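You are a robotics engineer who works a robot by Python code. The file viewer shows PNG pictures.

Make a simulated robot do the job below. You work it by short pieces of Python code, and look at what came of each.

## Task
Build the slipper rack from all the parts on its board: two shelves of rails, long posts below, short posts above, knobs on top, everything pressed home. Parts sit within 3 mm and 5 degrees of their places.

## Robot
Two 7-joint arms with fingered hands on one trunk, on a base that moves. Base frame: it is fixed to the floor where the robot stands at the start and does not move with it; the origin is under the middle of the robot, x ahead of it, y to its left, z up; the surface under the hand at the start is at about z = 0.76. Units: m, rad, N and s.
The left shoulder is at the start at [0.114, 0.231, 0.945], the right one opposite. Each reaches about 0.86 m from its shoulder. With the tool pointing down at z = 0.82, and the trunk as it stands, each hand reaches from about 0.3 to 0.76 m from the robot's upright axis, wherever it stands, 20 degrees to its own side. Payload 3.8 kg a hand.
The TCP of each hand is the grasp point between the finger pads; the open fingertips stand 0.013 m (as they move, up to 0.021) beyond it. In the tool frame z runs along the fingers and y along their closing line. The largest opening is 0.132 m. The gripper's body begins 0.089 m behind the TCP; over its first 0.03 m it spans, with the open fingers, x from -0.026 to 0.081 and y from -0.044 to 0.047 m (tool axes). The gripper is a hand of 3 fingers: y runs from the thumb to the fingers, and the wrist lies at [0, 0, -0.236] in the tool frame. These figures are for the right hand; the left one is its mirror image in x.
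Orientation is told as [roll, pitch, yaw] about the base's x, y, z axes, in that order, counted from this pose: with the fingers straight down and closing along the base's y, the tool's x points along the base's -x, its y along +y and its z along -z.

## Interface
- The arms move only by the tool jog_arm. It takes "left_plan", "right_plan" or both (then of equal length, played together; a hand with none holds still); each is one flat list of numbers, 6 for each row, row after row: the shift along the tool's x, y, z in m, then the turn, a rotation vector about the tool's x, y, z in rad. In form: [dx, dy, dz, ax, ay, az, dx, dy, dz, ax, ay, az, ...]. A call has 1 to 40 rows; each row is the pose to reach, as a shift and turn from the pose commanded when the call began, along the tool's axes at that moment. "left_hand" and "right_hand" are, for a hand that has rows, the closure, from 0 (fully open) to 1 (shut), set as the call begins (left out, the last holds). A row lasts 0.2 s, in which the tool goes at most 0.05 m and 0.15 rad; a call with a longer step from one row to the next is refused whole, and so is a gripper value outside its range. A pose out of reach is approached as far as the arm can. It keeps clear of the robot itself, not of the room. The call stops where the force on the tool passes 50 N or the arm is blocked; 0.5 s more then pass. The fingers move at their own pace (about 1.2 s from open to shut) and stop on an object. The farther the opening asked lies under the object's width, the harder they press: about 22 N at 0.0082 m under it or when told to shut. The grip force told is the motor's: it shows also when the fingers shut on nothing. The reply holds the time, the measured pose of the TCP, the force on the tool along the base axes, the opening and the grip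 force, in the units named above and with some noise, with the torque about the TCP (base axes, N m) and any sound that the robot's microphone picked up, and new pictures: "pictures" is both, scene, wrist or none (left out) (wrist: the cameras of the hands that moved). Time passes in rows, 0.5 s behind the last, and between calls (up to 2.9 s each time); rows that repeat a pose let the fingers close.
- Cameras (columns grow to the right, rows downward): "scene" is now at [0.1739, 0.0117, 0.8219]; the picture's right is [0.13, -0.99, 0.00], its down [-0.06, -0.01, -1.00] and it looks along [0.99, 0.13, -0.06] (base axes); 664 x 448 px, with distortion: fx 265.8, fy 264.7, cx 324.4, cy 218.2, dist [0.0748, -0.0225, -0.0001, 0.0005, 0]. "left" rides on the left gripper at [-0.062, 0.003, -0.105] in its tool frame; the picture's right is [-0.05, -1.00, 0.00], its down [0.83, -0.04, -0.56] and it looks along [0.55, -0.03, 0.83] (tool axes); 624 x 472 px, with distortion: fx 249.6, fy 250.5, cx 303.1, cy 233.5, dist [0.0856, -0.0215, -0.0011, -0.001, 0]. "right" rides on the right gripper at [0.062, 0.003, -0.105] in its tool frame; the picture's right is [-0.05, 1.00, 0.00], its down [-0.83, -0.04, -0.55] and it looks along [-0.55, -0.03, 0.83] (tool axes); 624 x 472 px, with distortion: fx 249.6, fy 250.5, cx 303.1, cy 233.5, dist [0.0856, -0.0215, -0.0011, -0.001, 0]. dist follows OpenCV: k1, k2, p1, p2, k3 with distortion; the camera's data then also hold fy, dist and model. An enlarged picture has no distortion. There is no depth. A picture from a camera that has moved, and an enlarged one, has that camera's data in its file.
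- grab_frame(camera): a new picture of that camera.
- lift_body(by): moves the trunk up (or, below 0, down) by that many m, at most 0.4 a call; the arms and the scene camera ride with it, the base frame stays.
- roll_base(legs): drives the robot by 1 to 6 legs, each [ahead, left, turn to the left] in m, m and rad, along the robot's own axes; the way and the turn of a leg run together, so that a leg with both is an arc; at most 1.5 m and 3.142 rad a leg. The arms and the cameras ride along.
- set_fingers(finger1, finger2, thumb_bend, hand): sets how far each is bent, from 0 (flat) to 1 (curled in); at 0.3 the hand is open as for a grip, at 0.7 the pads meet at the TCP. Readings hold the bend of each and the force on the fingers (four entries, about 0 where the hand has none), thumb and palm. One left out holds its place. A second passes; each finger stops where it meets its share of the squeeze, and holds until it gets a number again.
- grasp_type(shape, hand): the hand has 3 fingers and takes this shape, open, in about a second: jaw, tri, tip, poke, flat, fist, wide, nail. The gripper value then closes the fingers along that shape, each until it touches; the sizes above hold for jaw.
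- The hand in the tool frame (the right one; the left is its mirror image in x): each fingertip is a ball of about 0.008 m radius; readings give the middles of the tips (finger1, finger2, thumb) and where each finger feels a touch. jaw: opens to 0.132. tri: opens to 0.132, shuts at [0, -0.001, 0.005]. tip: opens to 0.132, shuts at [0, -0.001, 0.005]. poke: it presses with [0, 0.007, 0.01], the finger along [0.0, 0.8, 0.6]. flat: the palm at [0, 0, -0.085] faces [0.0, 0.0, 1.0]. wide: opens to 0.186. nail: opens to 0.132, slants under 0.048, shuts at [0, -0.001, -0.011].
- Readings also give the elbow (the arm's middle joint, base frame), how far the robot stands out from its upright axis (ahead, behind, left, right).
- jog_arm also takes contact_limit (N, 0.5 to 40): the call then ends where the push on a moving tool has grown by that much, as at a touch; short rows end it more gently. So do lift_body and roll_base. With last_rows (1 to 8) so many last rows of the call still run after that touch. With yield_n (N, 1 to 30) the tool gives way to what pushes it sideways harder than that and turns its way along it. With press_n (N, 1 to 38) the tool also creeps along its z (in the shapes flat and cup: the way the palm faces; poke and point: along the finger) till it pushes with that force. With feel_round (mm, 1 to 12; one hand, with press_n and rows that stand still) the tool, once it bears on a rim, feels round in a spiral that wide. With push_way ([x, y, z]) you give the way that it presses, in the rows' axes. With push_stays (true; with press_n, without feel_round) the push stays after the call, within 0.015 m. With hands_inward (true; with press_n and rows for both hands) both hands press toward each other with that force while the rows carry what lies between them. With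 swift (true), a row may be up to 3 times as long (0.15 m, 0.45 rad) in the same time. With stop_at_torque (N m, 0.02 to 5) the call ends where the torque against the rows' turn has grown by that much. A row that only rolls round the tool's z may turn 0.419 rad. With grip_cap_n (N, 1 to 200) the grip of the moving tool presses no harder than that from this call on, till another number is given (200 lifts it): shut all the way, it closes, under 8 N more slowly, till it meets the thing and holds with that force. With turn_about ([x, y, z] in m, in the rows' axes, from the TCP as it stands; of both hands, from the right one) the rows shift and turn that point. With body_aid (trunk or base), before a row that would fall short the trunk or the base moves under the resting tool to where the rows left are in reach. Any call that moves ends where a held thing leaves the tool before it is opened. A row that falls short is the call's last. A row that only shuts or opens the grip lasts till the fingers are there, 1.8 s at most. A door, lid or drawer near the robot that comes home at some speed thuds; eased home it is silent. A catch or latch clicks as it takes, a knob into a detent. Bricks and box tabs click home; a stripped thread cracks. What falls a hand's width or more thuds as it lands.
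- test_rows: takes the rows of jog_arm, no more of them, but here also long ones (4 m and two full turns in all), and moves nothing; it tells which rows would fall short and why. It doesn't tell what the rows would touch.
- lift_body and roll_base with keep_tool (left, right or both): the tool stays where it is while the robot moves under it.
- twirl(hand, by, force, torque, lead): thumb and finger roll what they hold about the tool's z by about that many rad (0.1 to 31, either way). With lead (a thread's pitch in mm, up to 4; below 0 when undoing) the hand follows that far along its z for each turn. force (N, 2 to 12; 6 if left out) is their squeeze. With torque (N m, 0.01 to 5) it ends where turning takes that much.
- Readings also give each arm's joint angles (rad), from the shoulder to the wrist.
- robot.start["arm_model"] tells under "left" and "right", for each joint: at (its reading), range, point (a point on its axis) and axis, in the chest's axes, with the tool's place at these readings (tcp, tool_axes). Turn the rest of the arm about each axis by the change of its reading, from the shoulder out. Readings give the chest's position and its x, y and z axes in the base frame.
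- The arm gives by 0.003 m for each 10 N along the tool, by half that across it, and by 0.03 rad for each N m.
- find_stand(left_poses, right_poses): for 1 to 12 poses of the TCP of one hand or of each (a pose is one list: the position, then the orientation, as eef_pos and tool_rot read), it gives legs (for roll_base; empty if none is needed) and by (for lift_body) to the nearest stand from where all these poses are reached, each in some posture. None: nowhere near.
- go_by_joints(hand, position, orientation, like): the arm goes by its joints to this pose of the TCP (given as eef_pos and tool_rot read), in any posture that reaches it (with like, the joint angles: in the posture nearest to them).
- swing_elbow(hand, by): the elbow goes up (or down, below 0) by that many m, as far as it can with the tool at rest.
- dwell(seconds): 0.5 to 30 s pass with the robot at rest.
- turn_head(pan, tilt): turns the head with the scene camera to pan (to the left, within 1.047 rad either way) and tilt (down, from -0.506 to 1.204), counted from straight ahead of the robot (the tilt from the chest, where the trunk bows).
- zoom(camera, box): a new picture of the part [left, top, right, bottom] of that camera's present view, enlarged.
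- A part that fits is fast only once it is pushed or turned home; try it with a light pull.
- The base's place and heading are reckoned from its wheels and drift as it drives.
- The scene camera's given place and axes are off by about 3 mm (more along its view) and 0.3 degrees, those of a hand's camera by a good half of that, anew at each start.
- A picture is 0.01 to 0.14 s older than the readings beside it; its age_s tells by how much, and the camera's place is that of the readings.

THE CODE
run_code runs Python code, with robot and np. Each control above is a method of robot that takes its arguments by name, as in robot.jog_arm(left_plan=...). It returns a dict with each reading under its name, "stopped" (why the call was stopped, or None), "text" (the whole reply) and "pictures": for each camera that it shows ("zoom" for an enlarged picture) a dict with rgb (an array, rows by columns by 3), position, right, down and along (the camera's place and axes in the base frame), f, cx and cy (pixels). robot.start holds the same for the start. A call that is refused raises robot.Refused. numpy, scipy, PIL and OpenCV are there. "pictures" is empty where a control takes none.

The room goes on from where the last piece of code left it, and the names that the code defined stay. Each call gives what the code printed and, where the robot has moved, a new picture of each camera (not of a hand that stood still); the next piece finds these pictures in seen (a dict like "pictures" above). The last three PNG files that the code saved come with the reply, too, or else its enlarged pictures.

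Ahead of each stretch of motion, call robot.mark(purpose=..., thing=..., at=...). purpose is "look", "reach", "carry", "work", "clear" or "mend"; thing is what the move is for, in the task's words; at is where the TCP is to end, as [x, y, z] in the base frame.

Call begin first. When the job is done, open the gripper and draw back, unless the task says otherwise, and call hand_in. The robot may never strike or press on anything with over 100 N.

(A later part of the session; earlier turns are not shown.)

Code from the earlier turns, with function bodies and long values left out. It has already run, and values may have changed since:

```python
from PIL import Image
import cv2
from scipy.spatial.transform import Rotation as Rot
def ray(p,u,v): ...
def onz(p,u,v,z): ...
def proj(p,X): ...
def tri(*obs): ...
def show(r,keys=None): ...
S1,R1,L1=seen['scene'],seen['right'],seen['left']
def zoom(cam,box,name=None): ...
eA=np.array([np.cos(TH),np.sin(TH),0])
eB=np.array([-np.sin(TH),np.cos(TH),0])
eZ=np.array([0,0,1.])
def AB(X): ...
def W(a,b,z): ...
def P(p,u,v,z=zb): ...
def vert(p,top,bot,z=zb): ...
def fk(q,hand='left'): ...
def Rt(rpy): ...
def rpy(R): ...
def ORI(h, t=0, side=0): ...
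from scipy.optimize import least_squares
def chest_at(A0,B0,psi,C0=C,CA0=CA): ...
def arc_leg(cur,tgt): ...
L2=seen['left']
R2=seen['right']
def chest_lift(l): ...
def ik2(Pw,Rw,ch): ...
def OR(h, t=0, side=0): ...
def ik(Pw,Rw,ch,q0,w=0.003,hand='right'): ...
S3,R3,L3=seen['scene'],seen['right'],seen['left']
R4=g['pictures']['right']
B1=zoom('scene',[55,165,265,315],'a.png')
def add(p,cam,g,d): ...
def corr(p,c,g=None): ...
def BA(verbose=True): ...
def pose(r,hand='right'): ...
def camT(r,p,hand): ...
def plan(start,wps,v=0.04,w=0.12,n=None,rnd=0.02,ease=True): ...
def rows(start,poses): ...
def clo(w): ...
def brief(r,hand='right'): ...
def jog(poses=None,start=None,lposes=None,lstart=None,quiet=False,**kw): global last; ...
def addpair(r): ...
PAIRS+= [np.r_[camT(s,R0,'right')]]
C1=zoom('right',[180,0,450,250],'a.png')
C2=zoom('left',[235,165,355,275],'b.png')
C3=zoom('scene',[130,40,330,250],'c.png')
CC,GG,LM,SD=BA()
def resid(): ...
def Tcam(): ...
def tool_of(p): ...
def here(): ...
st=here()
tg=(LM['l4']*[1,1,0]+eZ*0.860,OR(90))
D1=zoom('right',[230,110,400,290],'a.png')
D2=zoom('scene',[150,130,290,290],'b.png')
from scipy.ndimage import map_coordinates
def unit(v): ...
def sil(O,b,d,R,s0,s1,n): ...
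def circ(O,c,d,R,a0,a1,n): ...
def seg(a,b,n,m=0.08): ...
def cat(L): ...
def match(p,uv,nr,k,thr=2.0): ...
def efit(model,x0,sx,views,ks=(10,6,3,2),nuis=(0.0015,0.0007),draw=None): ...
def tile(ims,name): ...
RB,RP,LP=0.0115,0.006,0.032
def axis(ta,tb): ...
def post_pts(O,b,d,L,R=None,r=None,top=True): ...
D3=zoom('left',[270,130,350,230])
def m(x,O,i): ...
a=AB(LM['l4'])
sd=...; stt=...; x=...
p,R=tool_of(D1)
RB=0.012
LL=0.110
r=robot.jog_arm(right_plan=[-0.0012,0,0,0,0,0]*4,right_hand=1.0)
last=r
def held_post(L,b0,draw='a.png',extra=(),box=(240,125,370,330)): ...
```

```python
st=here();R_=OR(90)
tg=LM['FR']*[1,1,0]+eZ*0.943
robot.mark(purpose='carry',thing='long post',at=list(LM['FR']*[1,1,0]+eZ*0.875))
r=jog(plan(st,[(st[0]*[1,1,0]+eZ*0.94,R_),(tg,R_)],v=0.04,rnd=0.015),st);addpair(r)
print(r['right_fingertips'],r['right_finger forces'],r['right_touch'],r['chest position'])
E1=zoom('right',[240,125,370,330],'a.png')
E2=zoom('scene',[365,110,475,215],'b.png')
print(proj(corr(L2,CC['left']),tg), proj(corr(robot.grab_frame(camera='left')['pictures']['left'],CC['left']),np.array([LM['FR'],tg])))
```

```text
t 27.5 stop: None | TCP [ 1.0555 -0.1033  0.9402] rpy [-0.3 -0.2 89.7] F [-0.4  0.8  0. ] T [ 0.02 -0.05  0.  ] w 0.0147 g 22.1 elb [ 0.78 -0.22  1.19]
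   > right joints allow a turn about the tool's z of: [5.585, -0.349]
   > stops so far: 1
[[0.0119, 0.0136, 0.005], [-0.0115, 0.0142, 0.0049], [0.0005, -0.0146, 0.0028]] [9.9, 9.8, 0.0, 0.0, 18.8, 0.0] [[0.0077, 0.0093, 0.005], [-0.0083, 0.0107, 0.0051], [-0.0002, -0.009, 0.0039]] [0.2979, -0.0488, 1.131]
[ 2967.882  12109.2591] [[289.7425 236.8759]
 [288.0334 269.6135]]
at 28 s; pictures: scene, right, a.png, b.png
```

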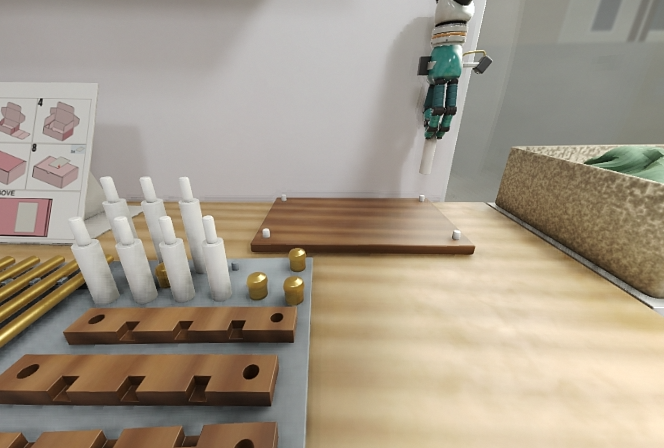

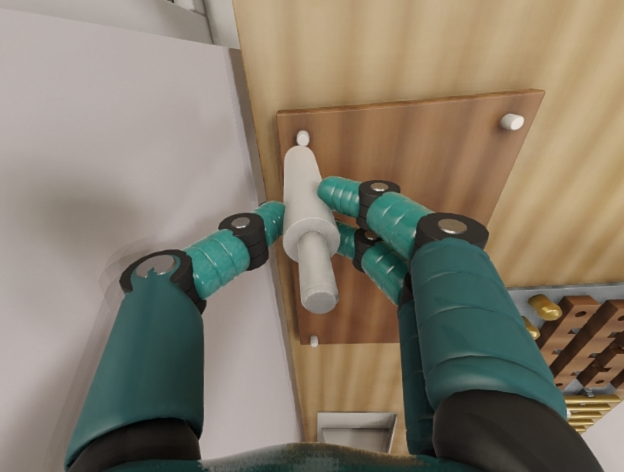

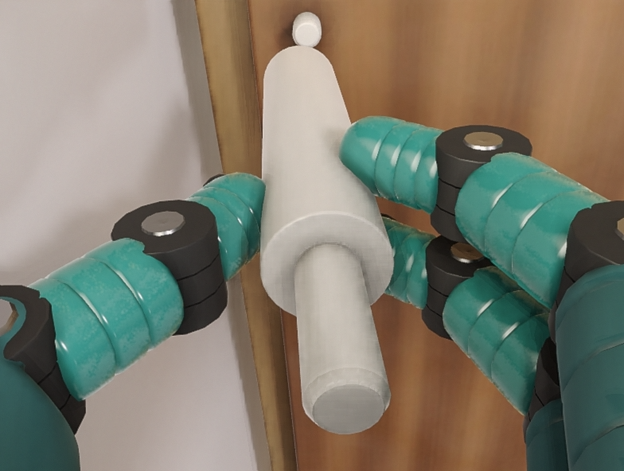

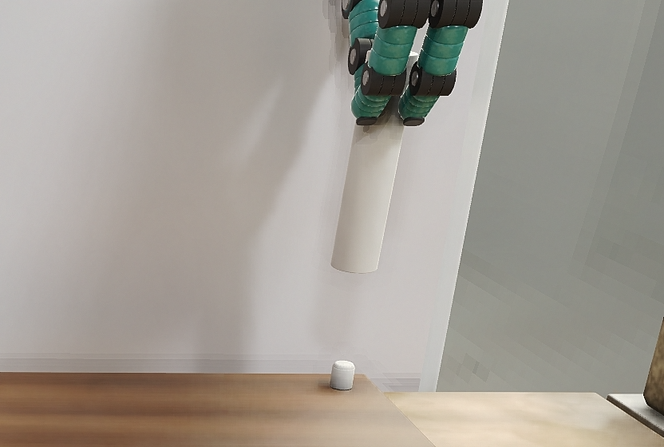

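```python
def zoomat(cam,pts,pad=12,minw=None):
    p=robot.grab_frame(camera=cam)['pictures'][cam];H,Wd=p['rgb'].shape[:2]
    uv=np.atleast_2d(proj(corr(p,CC[cam]),np.array(pts)));lo=uv.min(0)-pad;hi=uv.max(0)+pad;c=(lo+hi)/2
    w=max(hi[0]-lo[0],(hi[1]-lo[1])*Wd/H,minw or Wd/6);h=w*H/Wd
    b=[max(0,c[0]-w/2),max(0,c[1]-h/2),min(Wd,c[0]+w/2),min(H,c[1]+h/2)]
    return zoom(cam,[int(round(v)) for v in b])
def pin_pts(O,top,h=0.013,d=eZ,foot=True):
    out=[sil(O,top-h*d,d,RP,0.001,h-0.002,7),circ(O,top-0.0007*d,d,RP-0.0005,130,230,7)]
    if foot: out.append(circ(O,top-h*d,d,RP,-70,70,9))
    return cat(out)
def inhand_init(p,L,zb,R=None):
    """grid search of the held post in the hand picture; zb: depth of its foot along tool z"""
    t,Rw=tool_of(p);q=corr(p,CC['right']);I=cv2.GaussianBlur(p['rgb'].astype(np.float32),(0,0),1.5)
    gx=cv2.Sobel(I,cv2.CV_32F,1,0)/8;gy=cv2.Sobel(I,cv2.CV_32F,0,1)/8;best=[]
    Rw2=Rw if R is None else R
    def score(v):
        d=unit(-Rw2@np.array([v[2],v[3],1.]));b=t+Rw2@np.array([v[0],v[1],0])-d*(zb+v[4])
        X,T=post_pts(q['position'],b,d,L);uv=proj(q,X);tv=proj(q,X+1e-4*T)-uv;tv/=np.linalg.norm(tv,axis=1)[:,None]
        u=np.clip(uv[:,0].round().astype(int),0,I.shape[1]-1);w=np.clip(uv[:,1].round().astype(int),0,I.shape[0]-1)
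        g=np.linalg.norm(gx[w,u]*tv[:,1:2]-gy[w,u]*tv[:,0:1],axis=1);return np.minimum(g,6).mean(),b,d
    rng=np.random.default_rng(0);mu=np.array([0,0.001,0,0,0.]);sg=np.array([.001,.0015,.02,.04,.0015])
    for it in range(7):
        V=mu+sg*rng.standard_normal((500 if it else 2500,5));sc=np.array([score(v)[0] for v in V]);el=V[np.argsort(-sc)[:20]];mu=el[:8].mean(0);sg=0.6*el.std(0)+0.25*sg
    return score(el[0])
def fit_post_pin(L,pin,zb,h=0.013,R=None,cams=('scene','left'),draw='a.png',init=None,usepin=(1,1,1),spin=0.001):
    p=zoom('right',[235,105,375,330]);t,Rw=tool_of(p)
    if init is None: sc,b,d=inhand_init(p,L,zb,R)
    else: b,d=t+Rw@init[0],Rw@init[1]
    views=[(p,'right')]+[(zoomat(c,[pin-0.015*eZ,b+L*d*0.8]),c) for c in cams]
    def m(x,O,i):
        out=[post_pts(O,W(*x[:3]),axis(x[3],x[4]),L,top=(i==0)) if i==0 else cat([sil(O,W(*x[:3]),axis(x[3],x[4]),RB,0.002,zb-0.016,16),circ(O,W(*x[:3]),axis(x[3],x[4]),RB,-70,70,10)])]
        if usepin[i]: out.append(pin_pts(O,W(*x[5:8]),h))
        return cat(out)
    da=AB(d)
    x,sd,stt,cs=efit(m,np.r_[AB(b),da[0]/da[2],da[1]/da[2],AB(pin)],[.002,.002,.002,.02,.02,spin,spin,spin],views,ks=(6,4,3,2),draw=draw)
    b=W(*x[:3]);d=axis(x[3],x[4]);pn=W(*x[5:8])
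    print('foot',x[:3],'lean deg',np.degrees(x[3:5]).round(2),'pin',x[5:8],'foot-pin mm',((x[:3]-x[5:8])*1000).round(2),stt)
    # express in the tool frame through the fitted hand camera
    q0=corr(p,CC['right']);Rq0=np.array([q0['right'],q0['down'],q0['along']]).T;Rq=np.array([cs[0]['right'],cs[0]['down'],cs[0]['along']]).T
    G=Rq0@Rq.T;mv=lambda X:q0['position']+G@(X-cs[0]['position'])
    tf=cs[0]['position']+G.T@(t-q0['position']);Rf=G.T@Rw
    return dict(b=b,d=d,pin=pn,tool=(tf,Rf),bt=Rf.T@(b-tf),dt=Rf.T@d,views=views)
F=fit_post_pin(LL,LM['FR'],0.092);print(F['bt'],F['dt'],AB(F['tool'][0]),AB(here()[0]))
```

```text
foot [ 1.0589 -0.1019  0.8489] lean deg [-3.72 -0.71] pin [ 1.0567 -0.1039  0.7947] foot-pin mm [ 2.17  1.98 54.22] ['91/110', '68/72', '65/72']
[-0.0008 -0.0022  0.0913] [ 0.011   0.0598 -0.9981] [ 1.0562 -0.1029  0.9402] [ 1.0562 -0.1034  0.9402]
at 28 s; pictures: a.png
```

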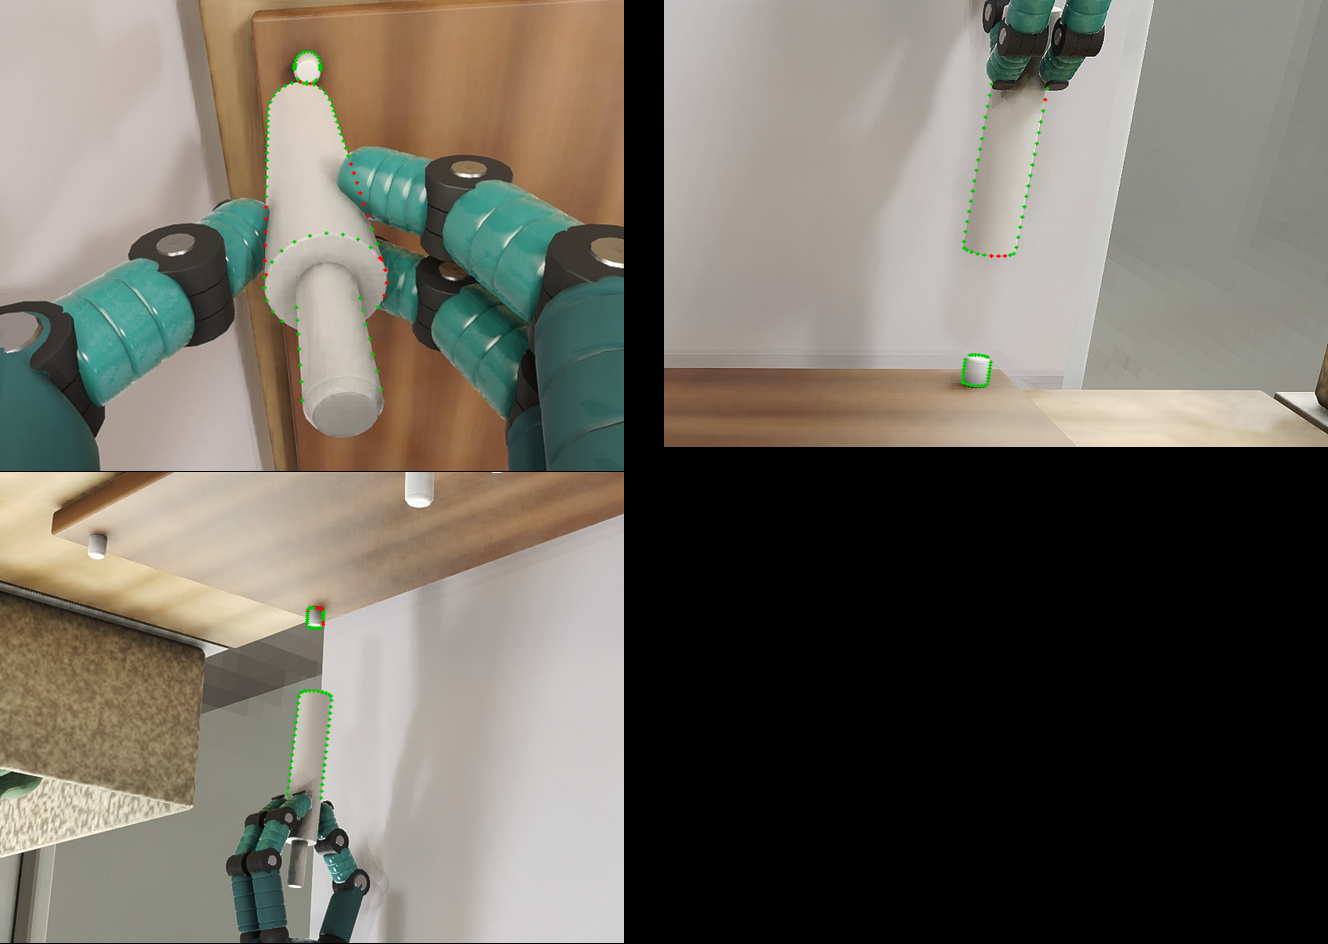

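```python
def rot_to(a,b):
    c=np.cross(a,b);return Rot.from_rotvec(unit(c)*np.arctan2(np.linalg.norm(c),a@b)).as_matrix() if np.linalg.norm(c)>1e-9 else np.eye(3)
def over(F,gap,up=eZ):
    Rn=rot_to(F['d'],up)@F['tool'][1];return F['pin']+gap*eZ-Rn@F['bt'],Rn
r=jog(plan(F['tool'],[over(F,0.005)],v=0.015),F['tool']);addpair(r)
F1=fit_post_pin(LL,F['pin'],0.092,init=(F['bt'],F['dt']),usepin=(0,1,1),spin=0.0005);print(F1['bt'],F1['dt'])
```

```text
t 29.0 stop: None | TCP [ 1.0605 -0.1034  0.8945] rpy [ 3.3  0.5 89.8] F [-0.1  0.1 -0.3] T [ 0.01  0.03 -0.04] w 0.0147 g 21.7 elb [ 0.79 -0.2   1.17]
   > right joints allow a turn about the tool's z of: [5.76, -0.175]
   > stops so far: 1
foot [ 1.058  -0.1037  0.8034] lean deg [-0.22 -0.08] pin [ 1.0564 -0.1042  0.7945] foot-pin mm [1.59 0.45 8.91] ['63/80', '66/72', '65/72']
[-0.0007 -0.0022  0.0912] [ 0.0112  0.0603 -0.9981]
at 29 s; pictures: scene, right, a.png
```

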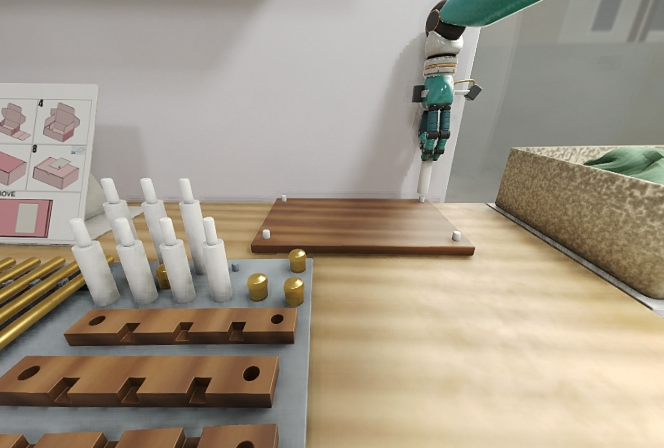

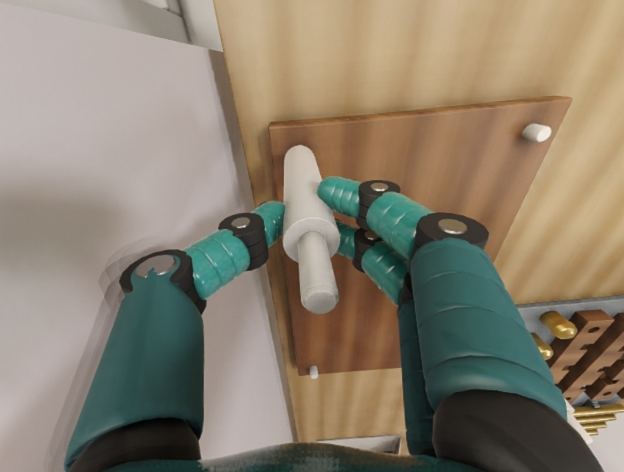

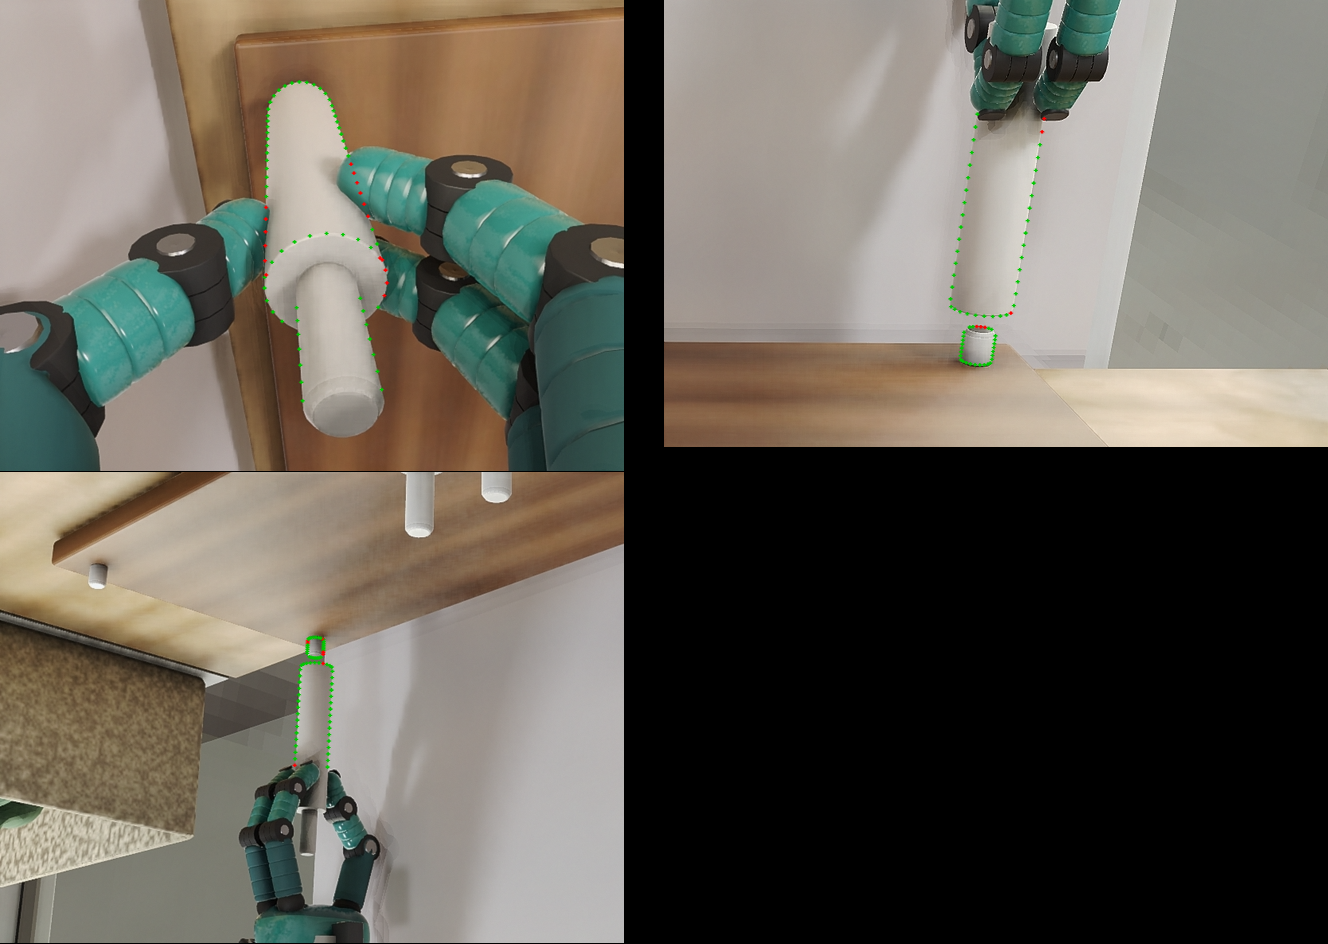

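```python
def line(st,first,last_,step):
    """first: pose of the first row(s), then straight to last_"""
    n=max(1,int(np.ceil(np.linalg.norm(last_[0]-first[0])/step)))
    return [first]+[(first[0]+(last_[0]-first[0])*(i+1)/n,last_[1]) for i in range(n)]
def foot(F):
    t,R=here();return AB(t+R@F['bt']-F['pin'])*1000
robot.mark(purpose='work',thing='long post',at=list(over(F1,-0.013)[0]))
ps=[over(F1,0.006)]+line(None,over(F1,0.004),over(F1,-0.014),0.002)
r=jog(ps,F1['tool'],contact_limit=6);addpair(r);print(foot(F1),r['right_finger forces'])
G1=zoomat('scene',[F1['pin']-0.015*eZ,F1['pin']+0.03*eZ]);Image.fromarray(G1['rgb']).save('a.png')
```

```text
t 31.7 stop: None | TCP [ 1.0599 -0.1065  0.8732] rpy [ 3.8  0.5 89.7] F [-0.9  1.   0.6] T [0.03 0.   0.03] w 0.0148 g 22.0 elb [ 0.8  -0.2   1.16]
   > right joints allow a turn about the tool's z of: [5.76, -0.175]
   > stops so far: 1
[ -1.7595  -3.3619 -13.1357] [10.1, 11.2, 0.0, 0.0, 20.5, 0.0]
at 32 s; pictures: scene, right, a.png
```

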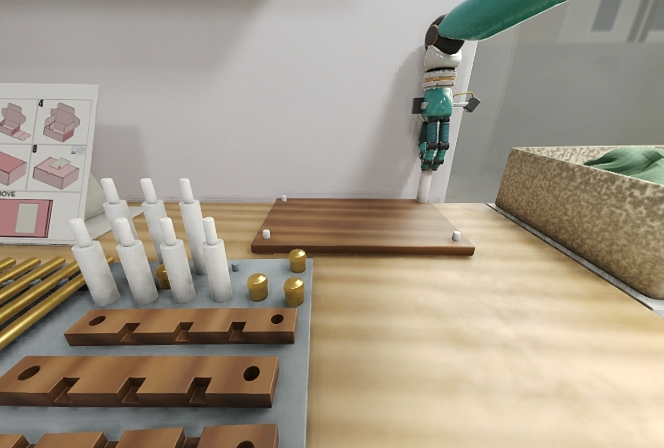

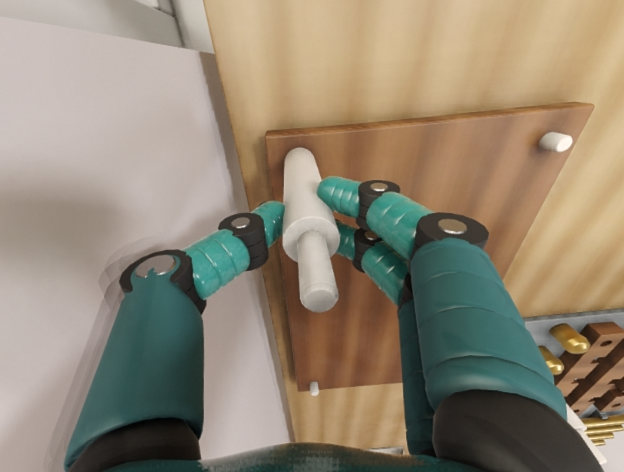

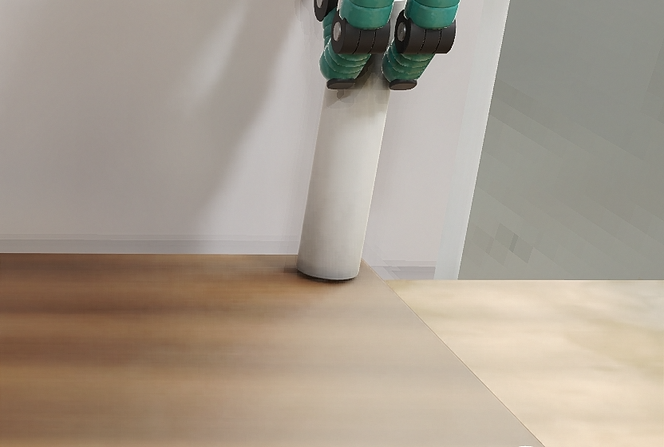

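```python
F2=fit_post_pin(LL,F1['pin'],0.092,init=(F1['bt'],F1['dt']),usepin=(0,0,0),spin=0.0005);print(F2['bt'],F2['dt'],AB(F2['tool'][0]))
def press(n,shift=np.zeros(3),way=-eZ,nrows=8,**kw):
    global last
    t,R=here();sh=list(R.T@shift)+[0,0,0]
    r=robot.jog_arm(right_plan=[float(v) for v in sh]*nrows,press_n=n,push_way=[float(v) for v in R.T@way],**kw);last=r;brief(r)
    print('   mean F',r.get('right_mean force'),'moved mm',(AB(here()[0]-t)*1000).round(1),'fingers',r['right_finger forces']);return r
```

```text
foot [ 1.0549 -0.1059  0.7817] lean deg [ 0.33 -1.22] pin [ 1.0564 -0.1042  0.7945] foot-pin mm [ -1.51  -1.72 -12.8 ] ['62/80', '8/42', '39/42']
[-0.0023 -0.002   0.0911] [ 0.0304  0.0586 -0.9978] [ 1.0588 -0.1074  0.8727]
at 32 s; pictures: a.png
```

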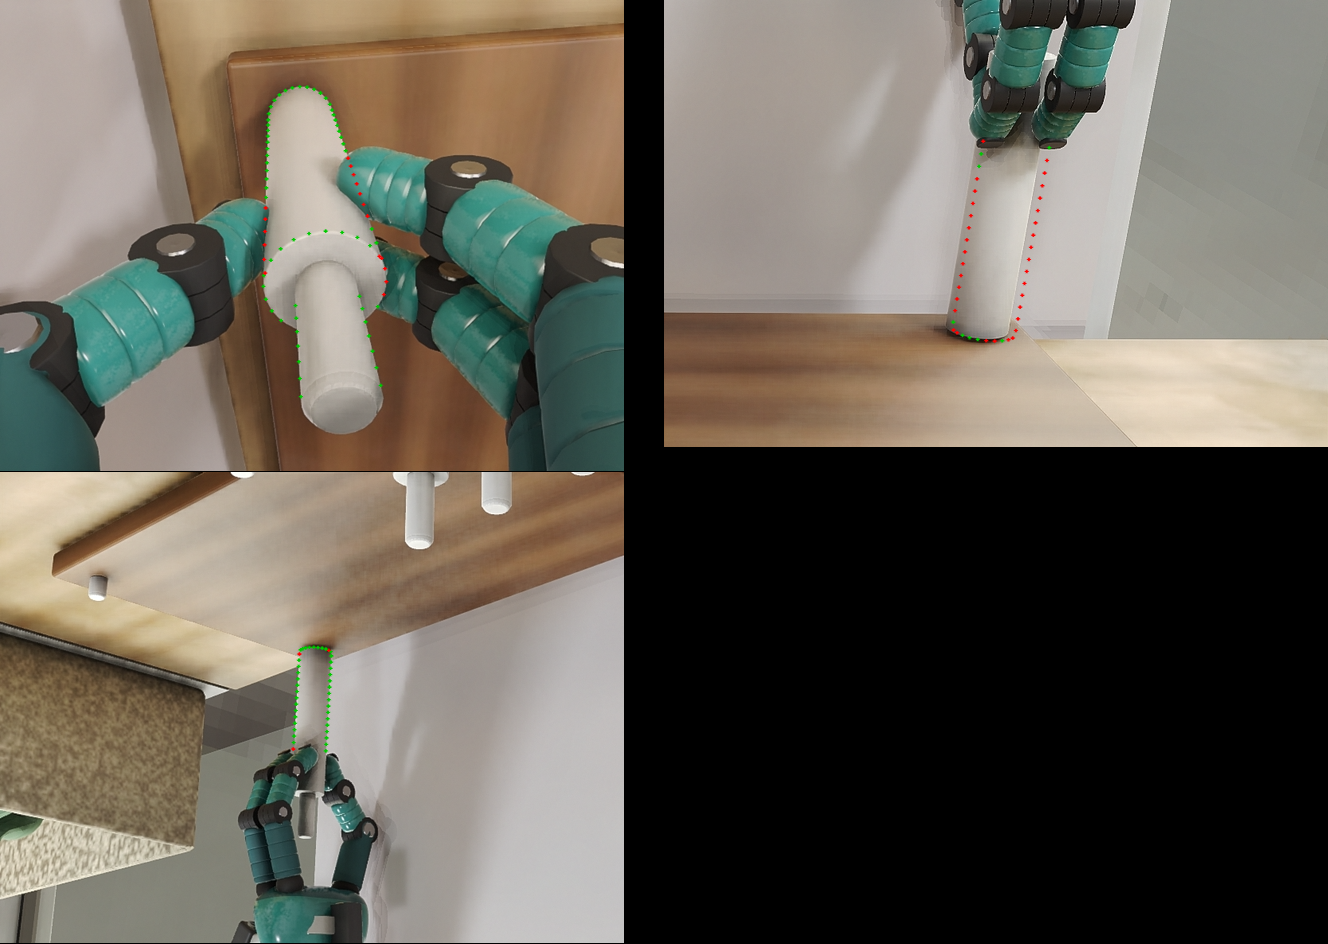

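```python
for n,p in [('B1',B1),('C3',C3),('D2',D2),('E2',E2),('F1',F1['views'][1][0]),('G1',G1),('F2',F2['views'][1][0])]:
    print(n,AB(p['position']),p['along'],p['right'],p['age_s'])
for n,p in [('C2',C2),('D3',D3),('F',F['views'][2][0]),('F1',F1['views'][2][0]),('F2',F2['views'][2][0])]:
    print(n,AB(p['position']),p['along'],p['right'])
for p in (F['views'][0][0],F1['views'][0][0],F2['views'][0][0]): print(AB(tool_of(p)[0]))
print(np.array(PAIRS)[6:])
# where do the static pins appear now?
for cam,ks_ in (('scene',['NL','FL','NR']),('left',['NR','FL'])):
    for k in ks_:
        p=zoomat(cam,[LM[k]])
        x,sd,stt,cs=efit(lambda x,O,i:pin_pts(O,W(*x)),AB(LM[k]),[.003,.003,.003],[(p,cam)],nuis=(1e-6,1e-6))
        print(cam,k,((x-AB(LM[k]))*1000).round(2),stt)
```

```text
B1 [0.4494 0.1117 1.0027] [ 0.8668 -0.2865 -0.408 ] [-0.3138 -0.9495  0.    ] 0.024
C3 [0.4493 0.1116 1.002 ] [ 0.8668 -0.2866 -0.4081] [-0.314  -0.9494 -0.0001] 0.029
D2 [0.4493 0.1117 1.0015] [ 0.8668 -0.2866 -0.4081] [-0.3139 -0.9494  0.    ] 0.027
E2 [0.4493 0.1116 1.0018] [ 0.8668 -0.2866 -0.4081] [-0.3139 -0.9494  0.    ] 0.038
F1 [0.4495 0.1117 1.0035] [ 0.8668 -0.2866 -0.4081] [-0.314  -0.9494  0.    ] 0.036
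G1 [0.4493 0.1118 1.0036] [ 0.8668 -0.2866 -0.408 ] [-0.3139 -0.9494  0.    ] 0.033
F2 [0.4493 0.1118 1.0036] [ 0.8668 -0.2866 -0.408 ] [-0.3139 -0.9494  0.    ] 0.033
C2 [0.3947 0.7228 1.1693] [ 0.355  -0.8678 -0.3478] [ 0.9208  0.3888 -0.0303]
D3 [0.3948 0.7227 1.1695] [ 0.3541 -0.8678 -0.3485] [ 0.9213  0.3877 -0.0293]
F [0.3948 0.7227 1.1694] [ 0.3542 -0.8678 -0.3485] [ 0.9213  0.3878 -0.0293]
F1 [0.3949 0.7228 1.1694] [ 0.354  -0.8679 -0.3485] [ 0.9214  0.3876 -0.0294]
F2 [0.3948 0.7228 1.1695] [ 0.3541 -0.8679 -0.3484] [ 0.9214  0.3877 -0.0293]
[ 1.0564 -0.1032  0.9403]
[ 1.0603 -0.1044  0.8941]
[ 1.0584 -0.1074  0.8725]
[[ 0.0607  0.0034 -0.1055 -0.4522 -0.4754  1.5716]
 [ 0.0607  0.0047 -0.1044 -0.4537 -0.4758  1.5727]
 [ 0.061   0.0028 -0.1059 -0.4521 -0.4739  1.5711]
 [ 0.062   0.0042 -0.1054 -0.4494 -0.4757  1.5736]
 [ 0.062   0.0053 -0.105  -0.4505 -0.4753  1.5697]]
scene NL [-1.27 -0.2   0.61] ['25/30']
scene FL [-0.56  0.2   0.34] ['23/30']
scene NR [-0.3   0.25  0.19] ['25/30']
left NR [-0.71  0.38 -1.03] ['23/30']
left FL [-0.97 -0.69 -0.36] ['30/30']
at 32 s; pictures: 130_zoom.png, 132_zoom.png, 134_zoom.png
```

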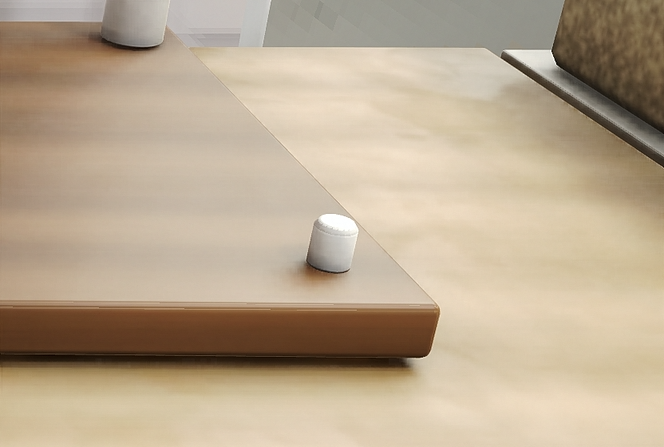

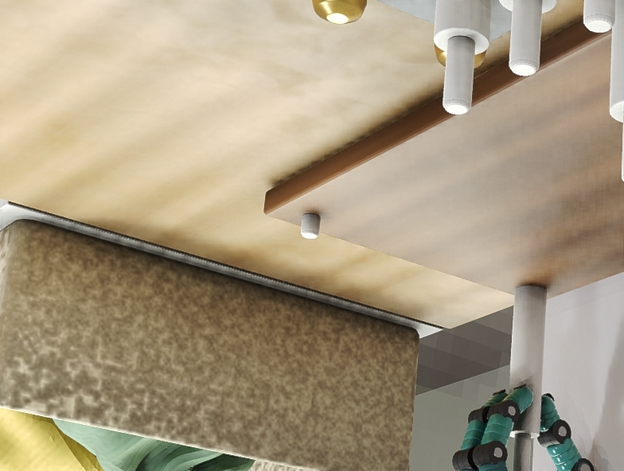

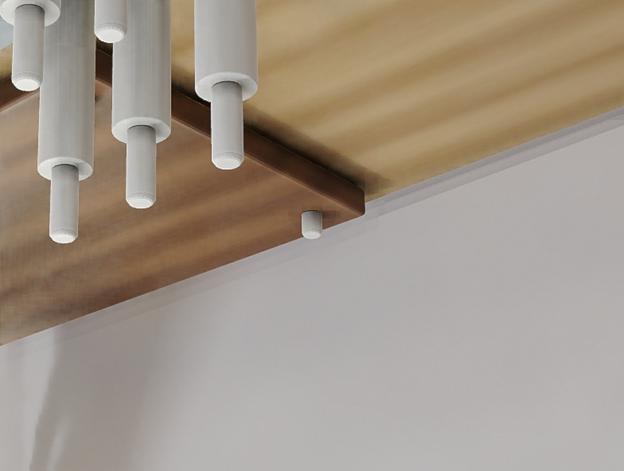

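```python
V=F2['views']
def m(x,O,i):
    return post_pts(O,W(*x[:3]),axis(x[3],x[4]),LL) if i==0 else cat([sil(O,W(*x[:3]),axis(x[3],x[4]),RB,0.002,0.075,16),circ(O,W(*x[:3]),axis(x[3],x[4]),RB,-70,70,10)])
x,sd,stt,cs=efit(m,[1.0564,-0.1042,0.7825,0,-0.02],[.002,.002,.002,.02,.02],V[1:][::-1][::-1] and V,ks=(12,8,4,2),draw='a.png',nuis=(0.002,0.001))
print(x,sd,stt)
for c,(p,cam) in zip(cs,V):
    q=corr(p,CC[cam]);print(cam,AB(c['position']-q['position'])*1000,(c['along']-q['along'])*1000)
x,sd,stt,cs=efit(lambda x,O,i:m(x,O,1),[1.0564,-0.1042,0.7825,0,-0.02],[.002,.002,.002,.02,.02],V[1:],ks=(12,8,4,2),nuis=(1e-6,1e-6))
print('outer cams only',x,sd,stt)
x,sd,stt,cs=efit(m,[1.0549,-0.1059,0.7817,0,-0.02],[.002,.002,.002,.02,.02],V[:1],ks=(8,4,2),nuis=(1e-6,1e-6))
print('hand cam only',x,sd,stt)
```

```text
[ 1.0555 -0.105   0.7816  0.0056 -0.0213] [0.0009 0.0008 0.0008 0.0021 0.0022] ['62/80', '40/42', '39/42']
right [0.9485 0.97   0.2671] [ 0.4079 -0.0605  0.0411]
scene [-0.5853 -0.5833 -0.3937] [-0.9766 -1.3874 -1.1326]
left [-0.1394 -0.1932  0.3475] [-0.6884 -0.8676  1.4626]
outer cams only [ 1.0554 -0.1029  0.7833  0.0047 -0.0182] [0.0005 0.0002 0.0002 0.0105 0.0059] ['40/42', '37/42']
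hand cam only [ 1.0545 -0.106   0.7814  0.0059 -0.0217] [0.0001 0.0002 0.0004 0.0008 0.0018] ['62/80']
at 32 s; pictures: a.png
```

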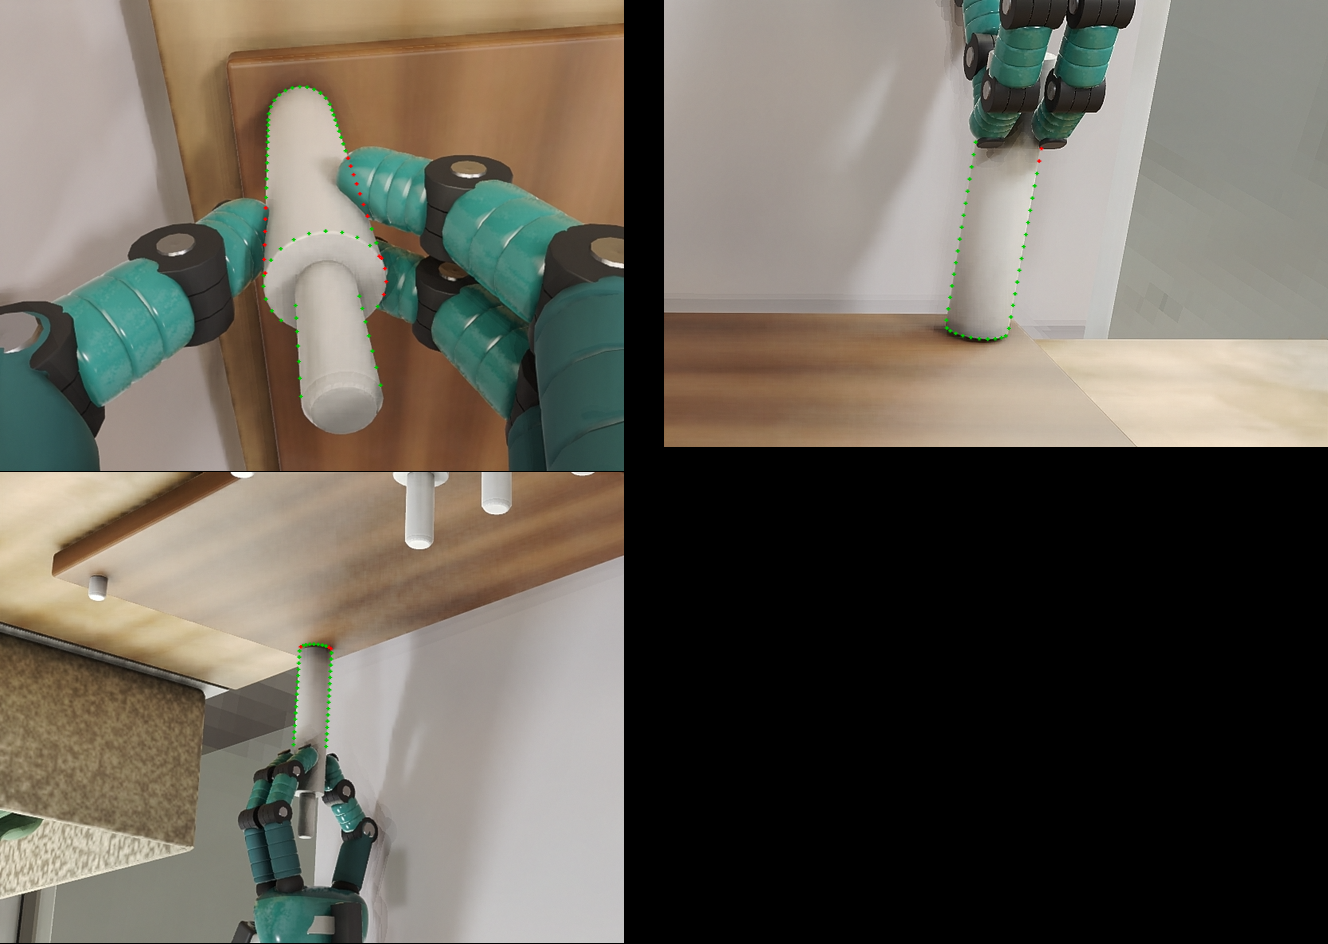

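```python
r=press(20,shift=W(-0.0003,0.0016,0))
def outer_post(L,b,hvis=0.075,draw='a.png',cams=('scene','left')):
    V=[(zoomat(c,[b-0.005*eZ,b+L*eZ]),c) for c in cams]
    x,sd,stt,cs=efit(lambda x,O,i:cat([sil(O,W(*x[:3]),axis(x[3],x[4]),RB,0.002,hvis,16),circ(O,W(*x[:3]),axis(x[3],x[4]),RB,-70,70,10)]),np.r_[AB(b),0,0],[.002,.002,.002,.02,.02],V,ks=(10,6,3,2),nuis=(1e-6,1e-6),draw=draw)
    print('outer: foot',x[:3],'lean',np.degrees(x[3:]).round(2),stt);return x
outer_post(LL,W(1.0554,-0.103,0.782))
G2=zoomat('scene',[F1['pin']-0.015*eZ,F1['pin']+0.03*eZ]);Image.fromarray(G2['rgb']).save('b.png')
```

```text
t 33.6 stop: None | TCP [ 1.0587 -0.1049  0.8689] rpy [ 3.4  0.3 89.7] F [-0.5 -1.2 17.7] T [-0.02 -0.01  0.02] w 0.0166 g 22.0 elb [ 0.8  -0.2   1.16]
   > right joints allow a turn about the tool's z of: [5.76, -0.175]
   > heard: snap
   > stops so far: 1
   mean F [0.22, -0.49, 18.09] moved mm [ 1.2  4.1 -1.9] fingers [13.6, 12.8, 0.0, 0.1, 24.8, 0.1]
outer: foot [ 1.0568 -0.103   0.7819] lean [ 0.23 -0.14] ['40/42', '37/42']
at 34 s; pictures: scene, a.png, b.png
```

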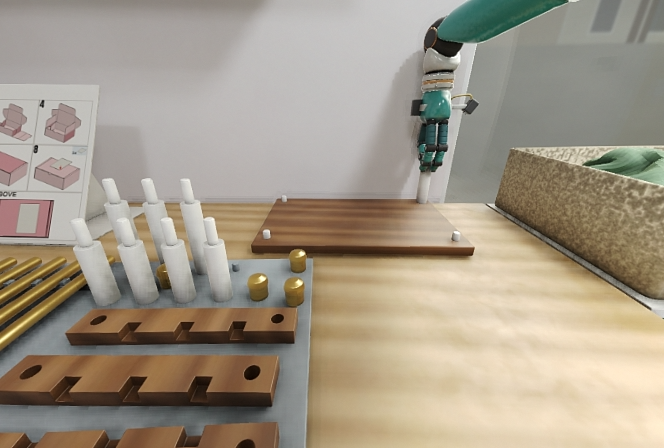

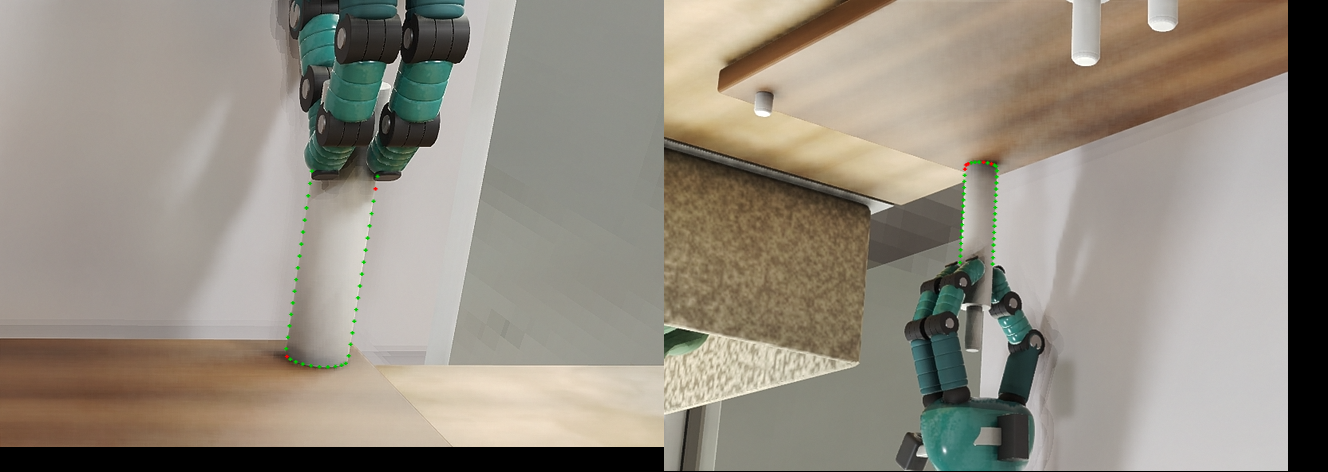

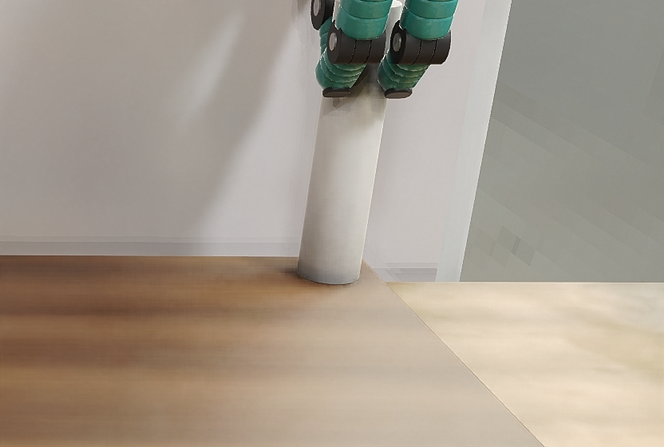

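```python
r=press(3,way=eZ,nrows=4)
outer_post(LL,W(1.0564,-0.103,0.782))
```

```text
t 34.7 stop: None | TCP [ 1.0585 -0.1035  0.8746] rpy [ 3.7  0.6 89.8] F [-1.2  1.2 -7.1] T [-0.01 -0.03 -0.01] w 0.016 g 22.0 elb [ 0.79 -0.2   1.16]
   > right joints allow a turn about the tool's z of: [5.76, -0.175]
   > stops so far: 1
   mean F [0.1, 0.15, 0.72] moved mm [-0.4  0.   4.7] fingers [10.7, 10.8, 0.1, 0.1, 18.9, 0.1]
outer: foot [ 1.056  -0.1025  0.7842] lean [-0.    0.28] ['38/42', '38/42']
at 35 s; pictures: scene, right, a.png
```

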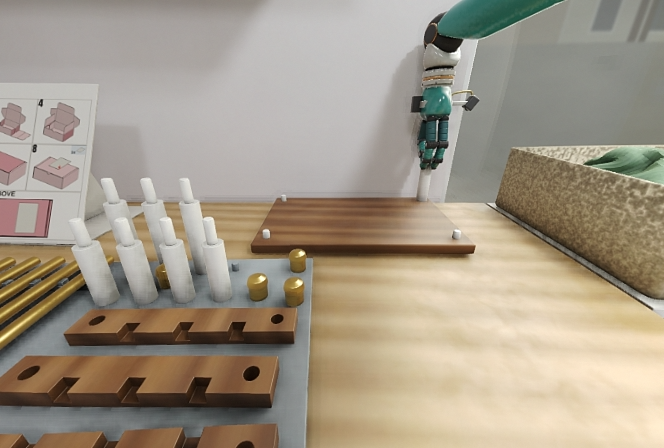

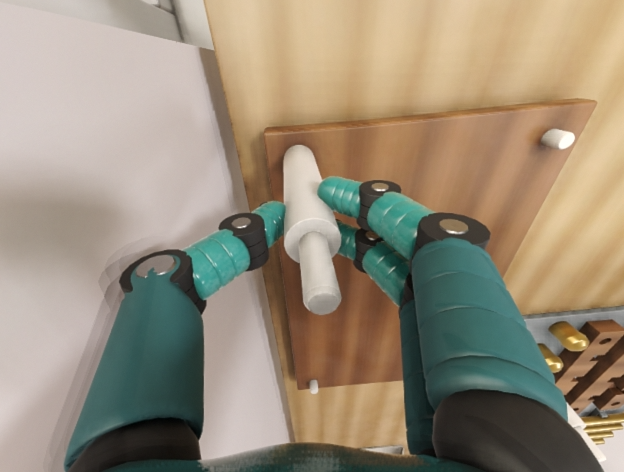

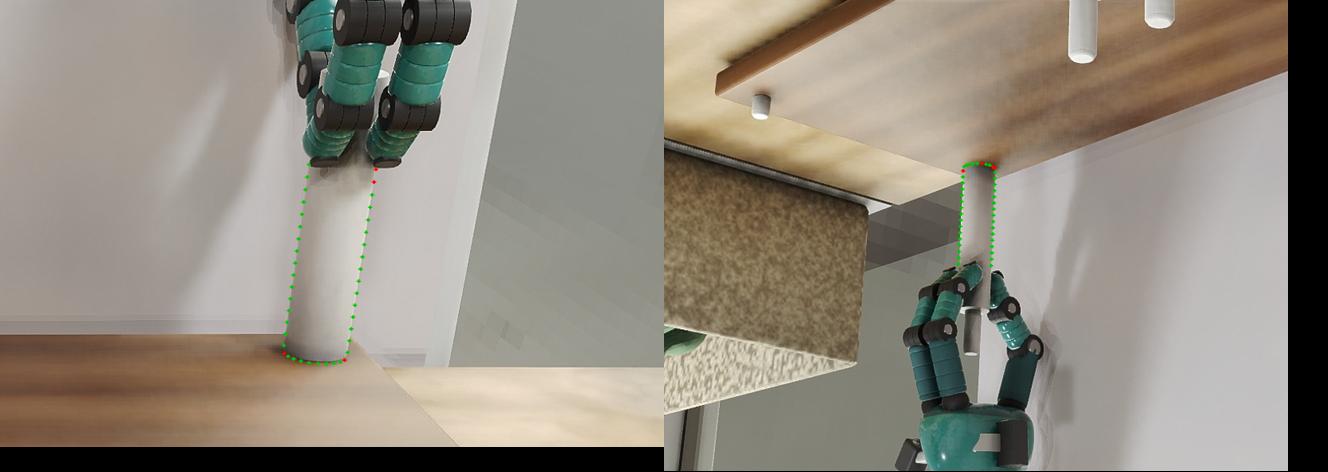

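```python
def rel(d,n,R=None,**kw):
    st=here();return jog([(st[0]+d*min(1,(i+1)/max(1,n-1)),st[1]) for i in range(n)],st,**kw)
r=rel(W(0,0,-0.0045),4)
outer_post(LL,W(1.0564,-0.103,0.782))
print(AB(LM['l3']))
```

```text
t 35.6 stop: None | TCP [ 1.0588 -0.1051  0.8713] rpy [ 3.7  0.5 89.7] F [-0.5  0.1 -2.6] T [ 0.01 -0.08  0.  ] w 0.016 g 22.2 elb [ 0.79 -0.2   1.16]
   > right joints allow a turn about the tool's z of: [5.76, -0.175]
   > stops so far: 1
outer: foot [ 1.0572 -0.1037  0.7817] lean [ 0.08 -0.11] ['41/42', '37/42']
[0.7821 0.3022 0.909 ]
at 36 s; pictures: scene, right, a.png
```

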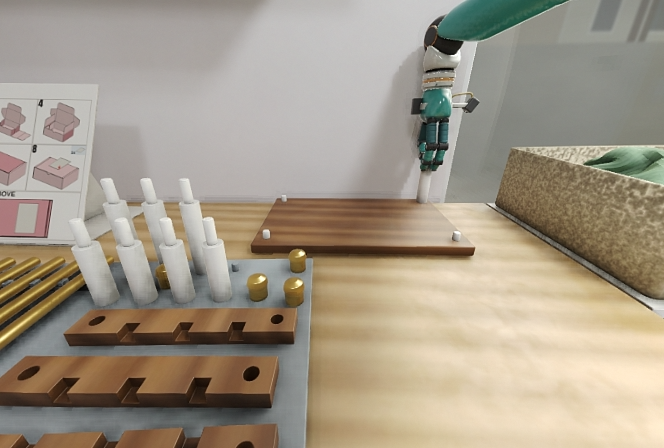

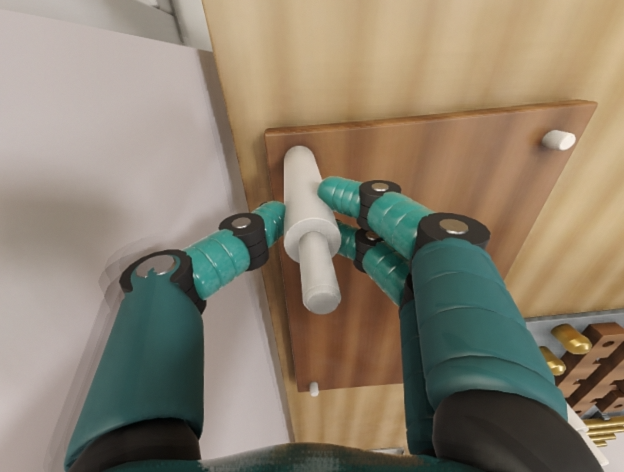

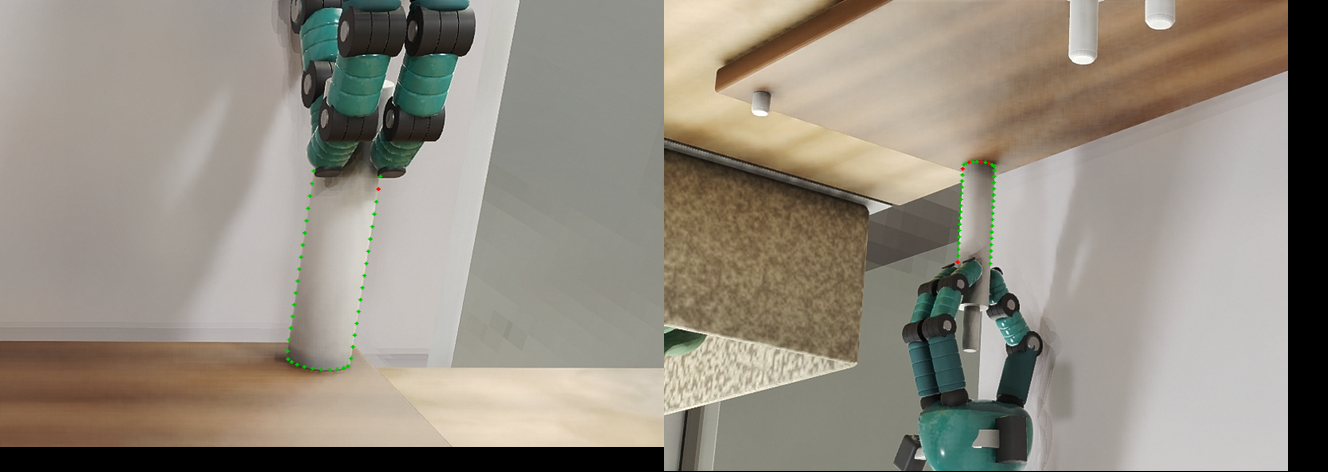

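```python
def flow(start,wps,v=0.042,w=0.13,rnd=0.015,k1=0.35,k0=0.7,v0=0.008,v1=0.003,hold=0):
    D=plan(start,wps,v=v,w=w,n=1500,rnd=rnd,ease=False);D=[start]+D
    ds=np.array([max(np.linalg.norm(b[0]-a[0]),np.linalg.norm(Rot.from_matrix(a[1].T@b[1]).as_rotvec())*v/w) for a,b in zip(D[:-1],D[1:])])
    S=np.r_[0,np.cumsum(ds)];L=S[-1];x=0;out=[]
    while x<L-1e-6:
        x=min(L,x+min(v,v0+k0*x,v1+k1*(L-x)));out.append(D[min(len(D)-1,int(np.searchsorted(S,x-1e-9)))])
    out[-1]=D[-1];return out+[D[-1]]*hold
def at(P,z): return np.array([P[0],P[1],z])
def grasp_pose(P,z,R,yo=0.0015): return at(P,z)-R@np.array([0,yo,0.005]),R
def check(ps,st):
    t=robot.test_rows(right_plan=rows(st,ps))['text'].split('\n')[0]
    if 'every row' not in t: raise RuntimeError(t)
st=here();Rg=OR(90,17);g=grasp_pose(LM['l3'],0.855,Rg)
ps=[st]*2+flow(st,[(at(st[0],0.965),st[1]),(at(g[0],0.965),Rg),g]);print(len(ps));check(ps,st)
robot.mark(purpose='reach',thing='long post',at=list(g[0]))
r=jog(ps,st,right_hand=clo(0.040));addpair(r)
def standing_post(P,L,z0=0.7675,draw='a.png'):
    p=zoom('right',[235,105,375,330]);t,R=tool_of(p)
    x,sd,stt,cs=efit(lambda x,O,i:post_pts(O,W(*x[:3]),eZ,L),np.r_[AB(P)[:2],z0],[.003,.003,.002],[(p,'right')],ks=(24,16,8,4,2),nuis=(1e-6,1e-6),draw=draw)
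    print('post',x,stt);return W(*x),(t,R)
b,st=standing_post(LM['l3'],LL)
print('error mm (tool)',(st[1].T@(grasp_pose(b,0.855,st[1])[0]-st[0])*1000).round(1))
```

```text
24
t 41.7 stop: None | TCP [0.7833 0.3013 0.8583] rpy [  0.  -16.7  89.9] F [-0.6  0.6 -0.9] T [-0.03  0.02  0.02] w 0.0407 g 0.0 elb [ 0.81 -0.06  1.14]
   > right joints allow a turn about the tool's z of: [4.363, -1.571]
   > stops so far: 1
post [0.7835 0.3037 0.7681] ['55/80']
error mm (tool) [ 0.5 -1.4 -0.4]
at 42 s; pictures: scene, right, a.png
```

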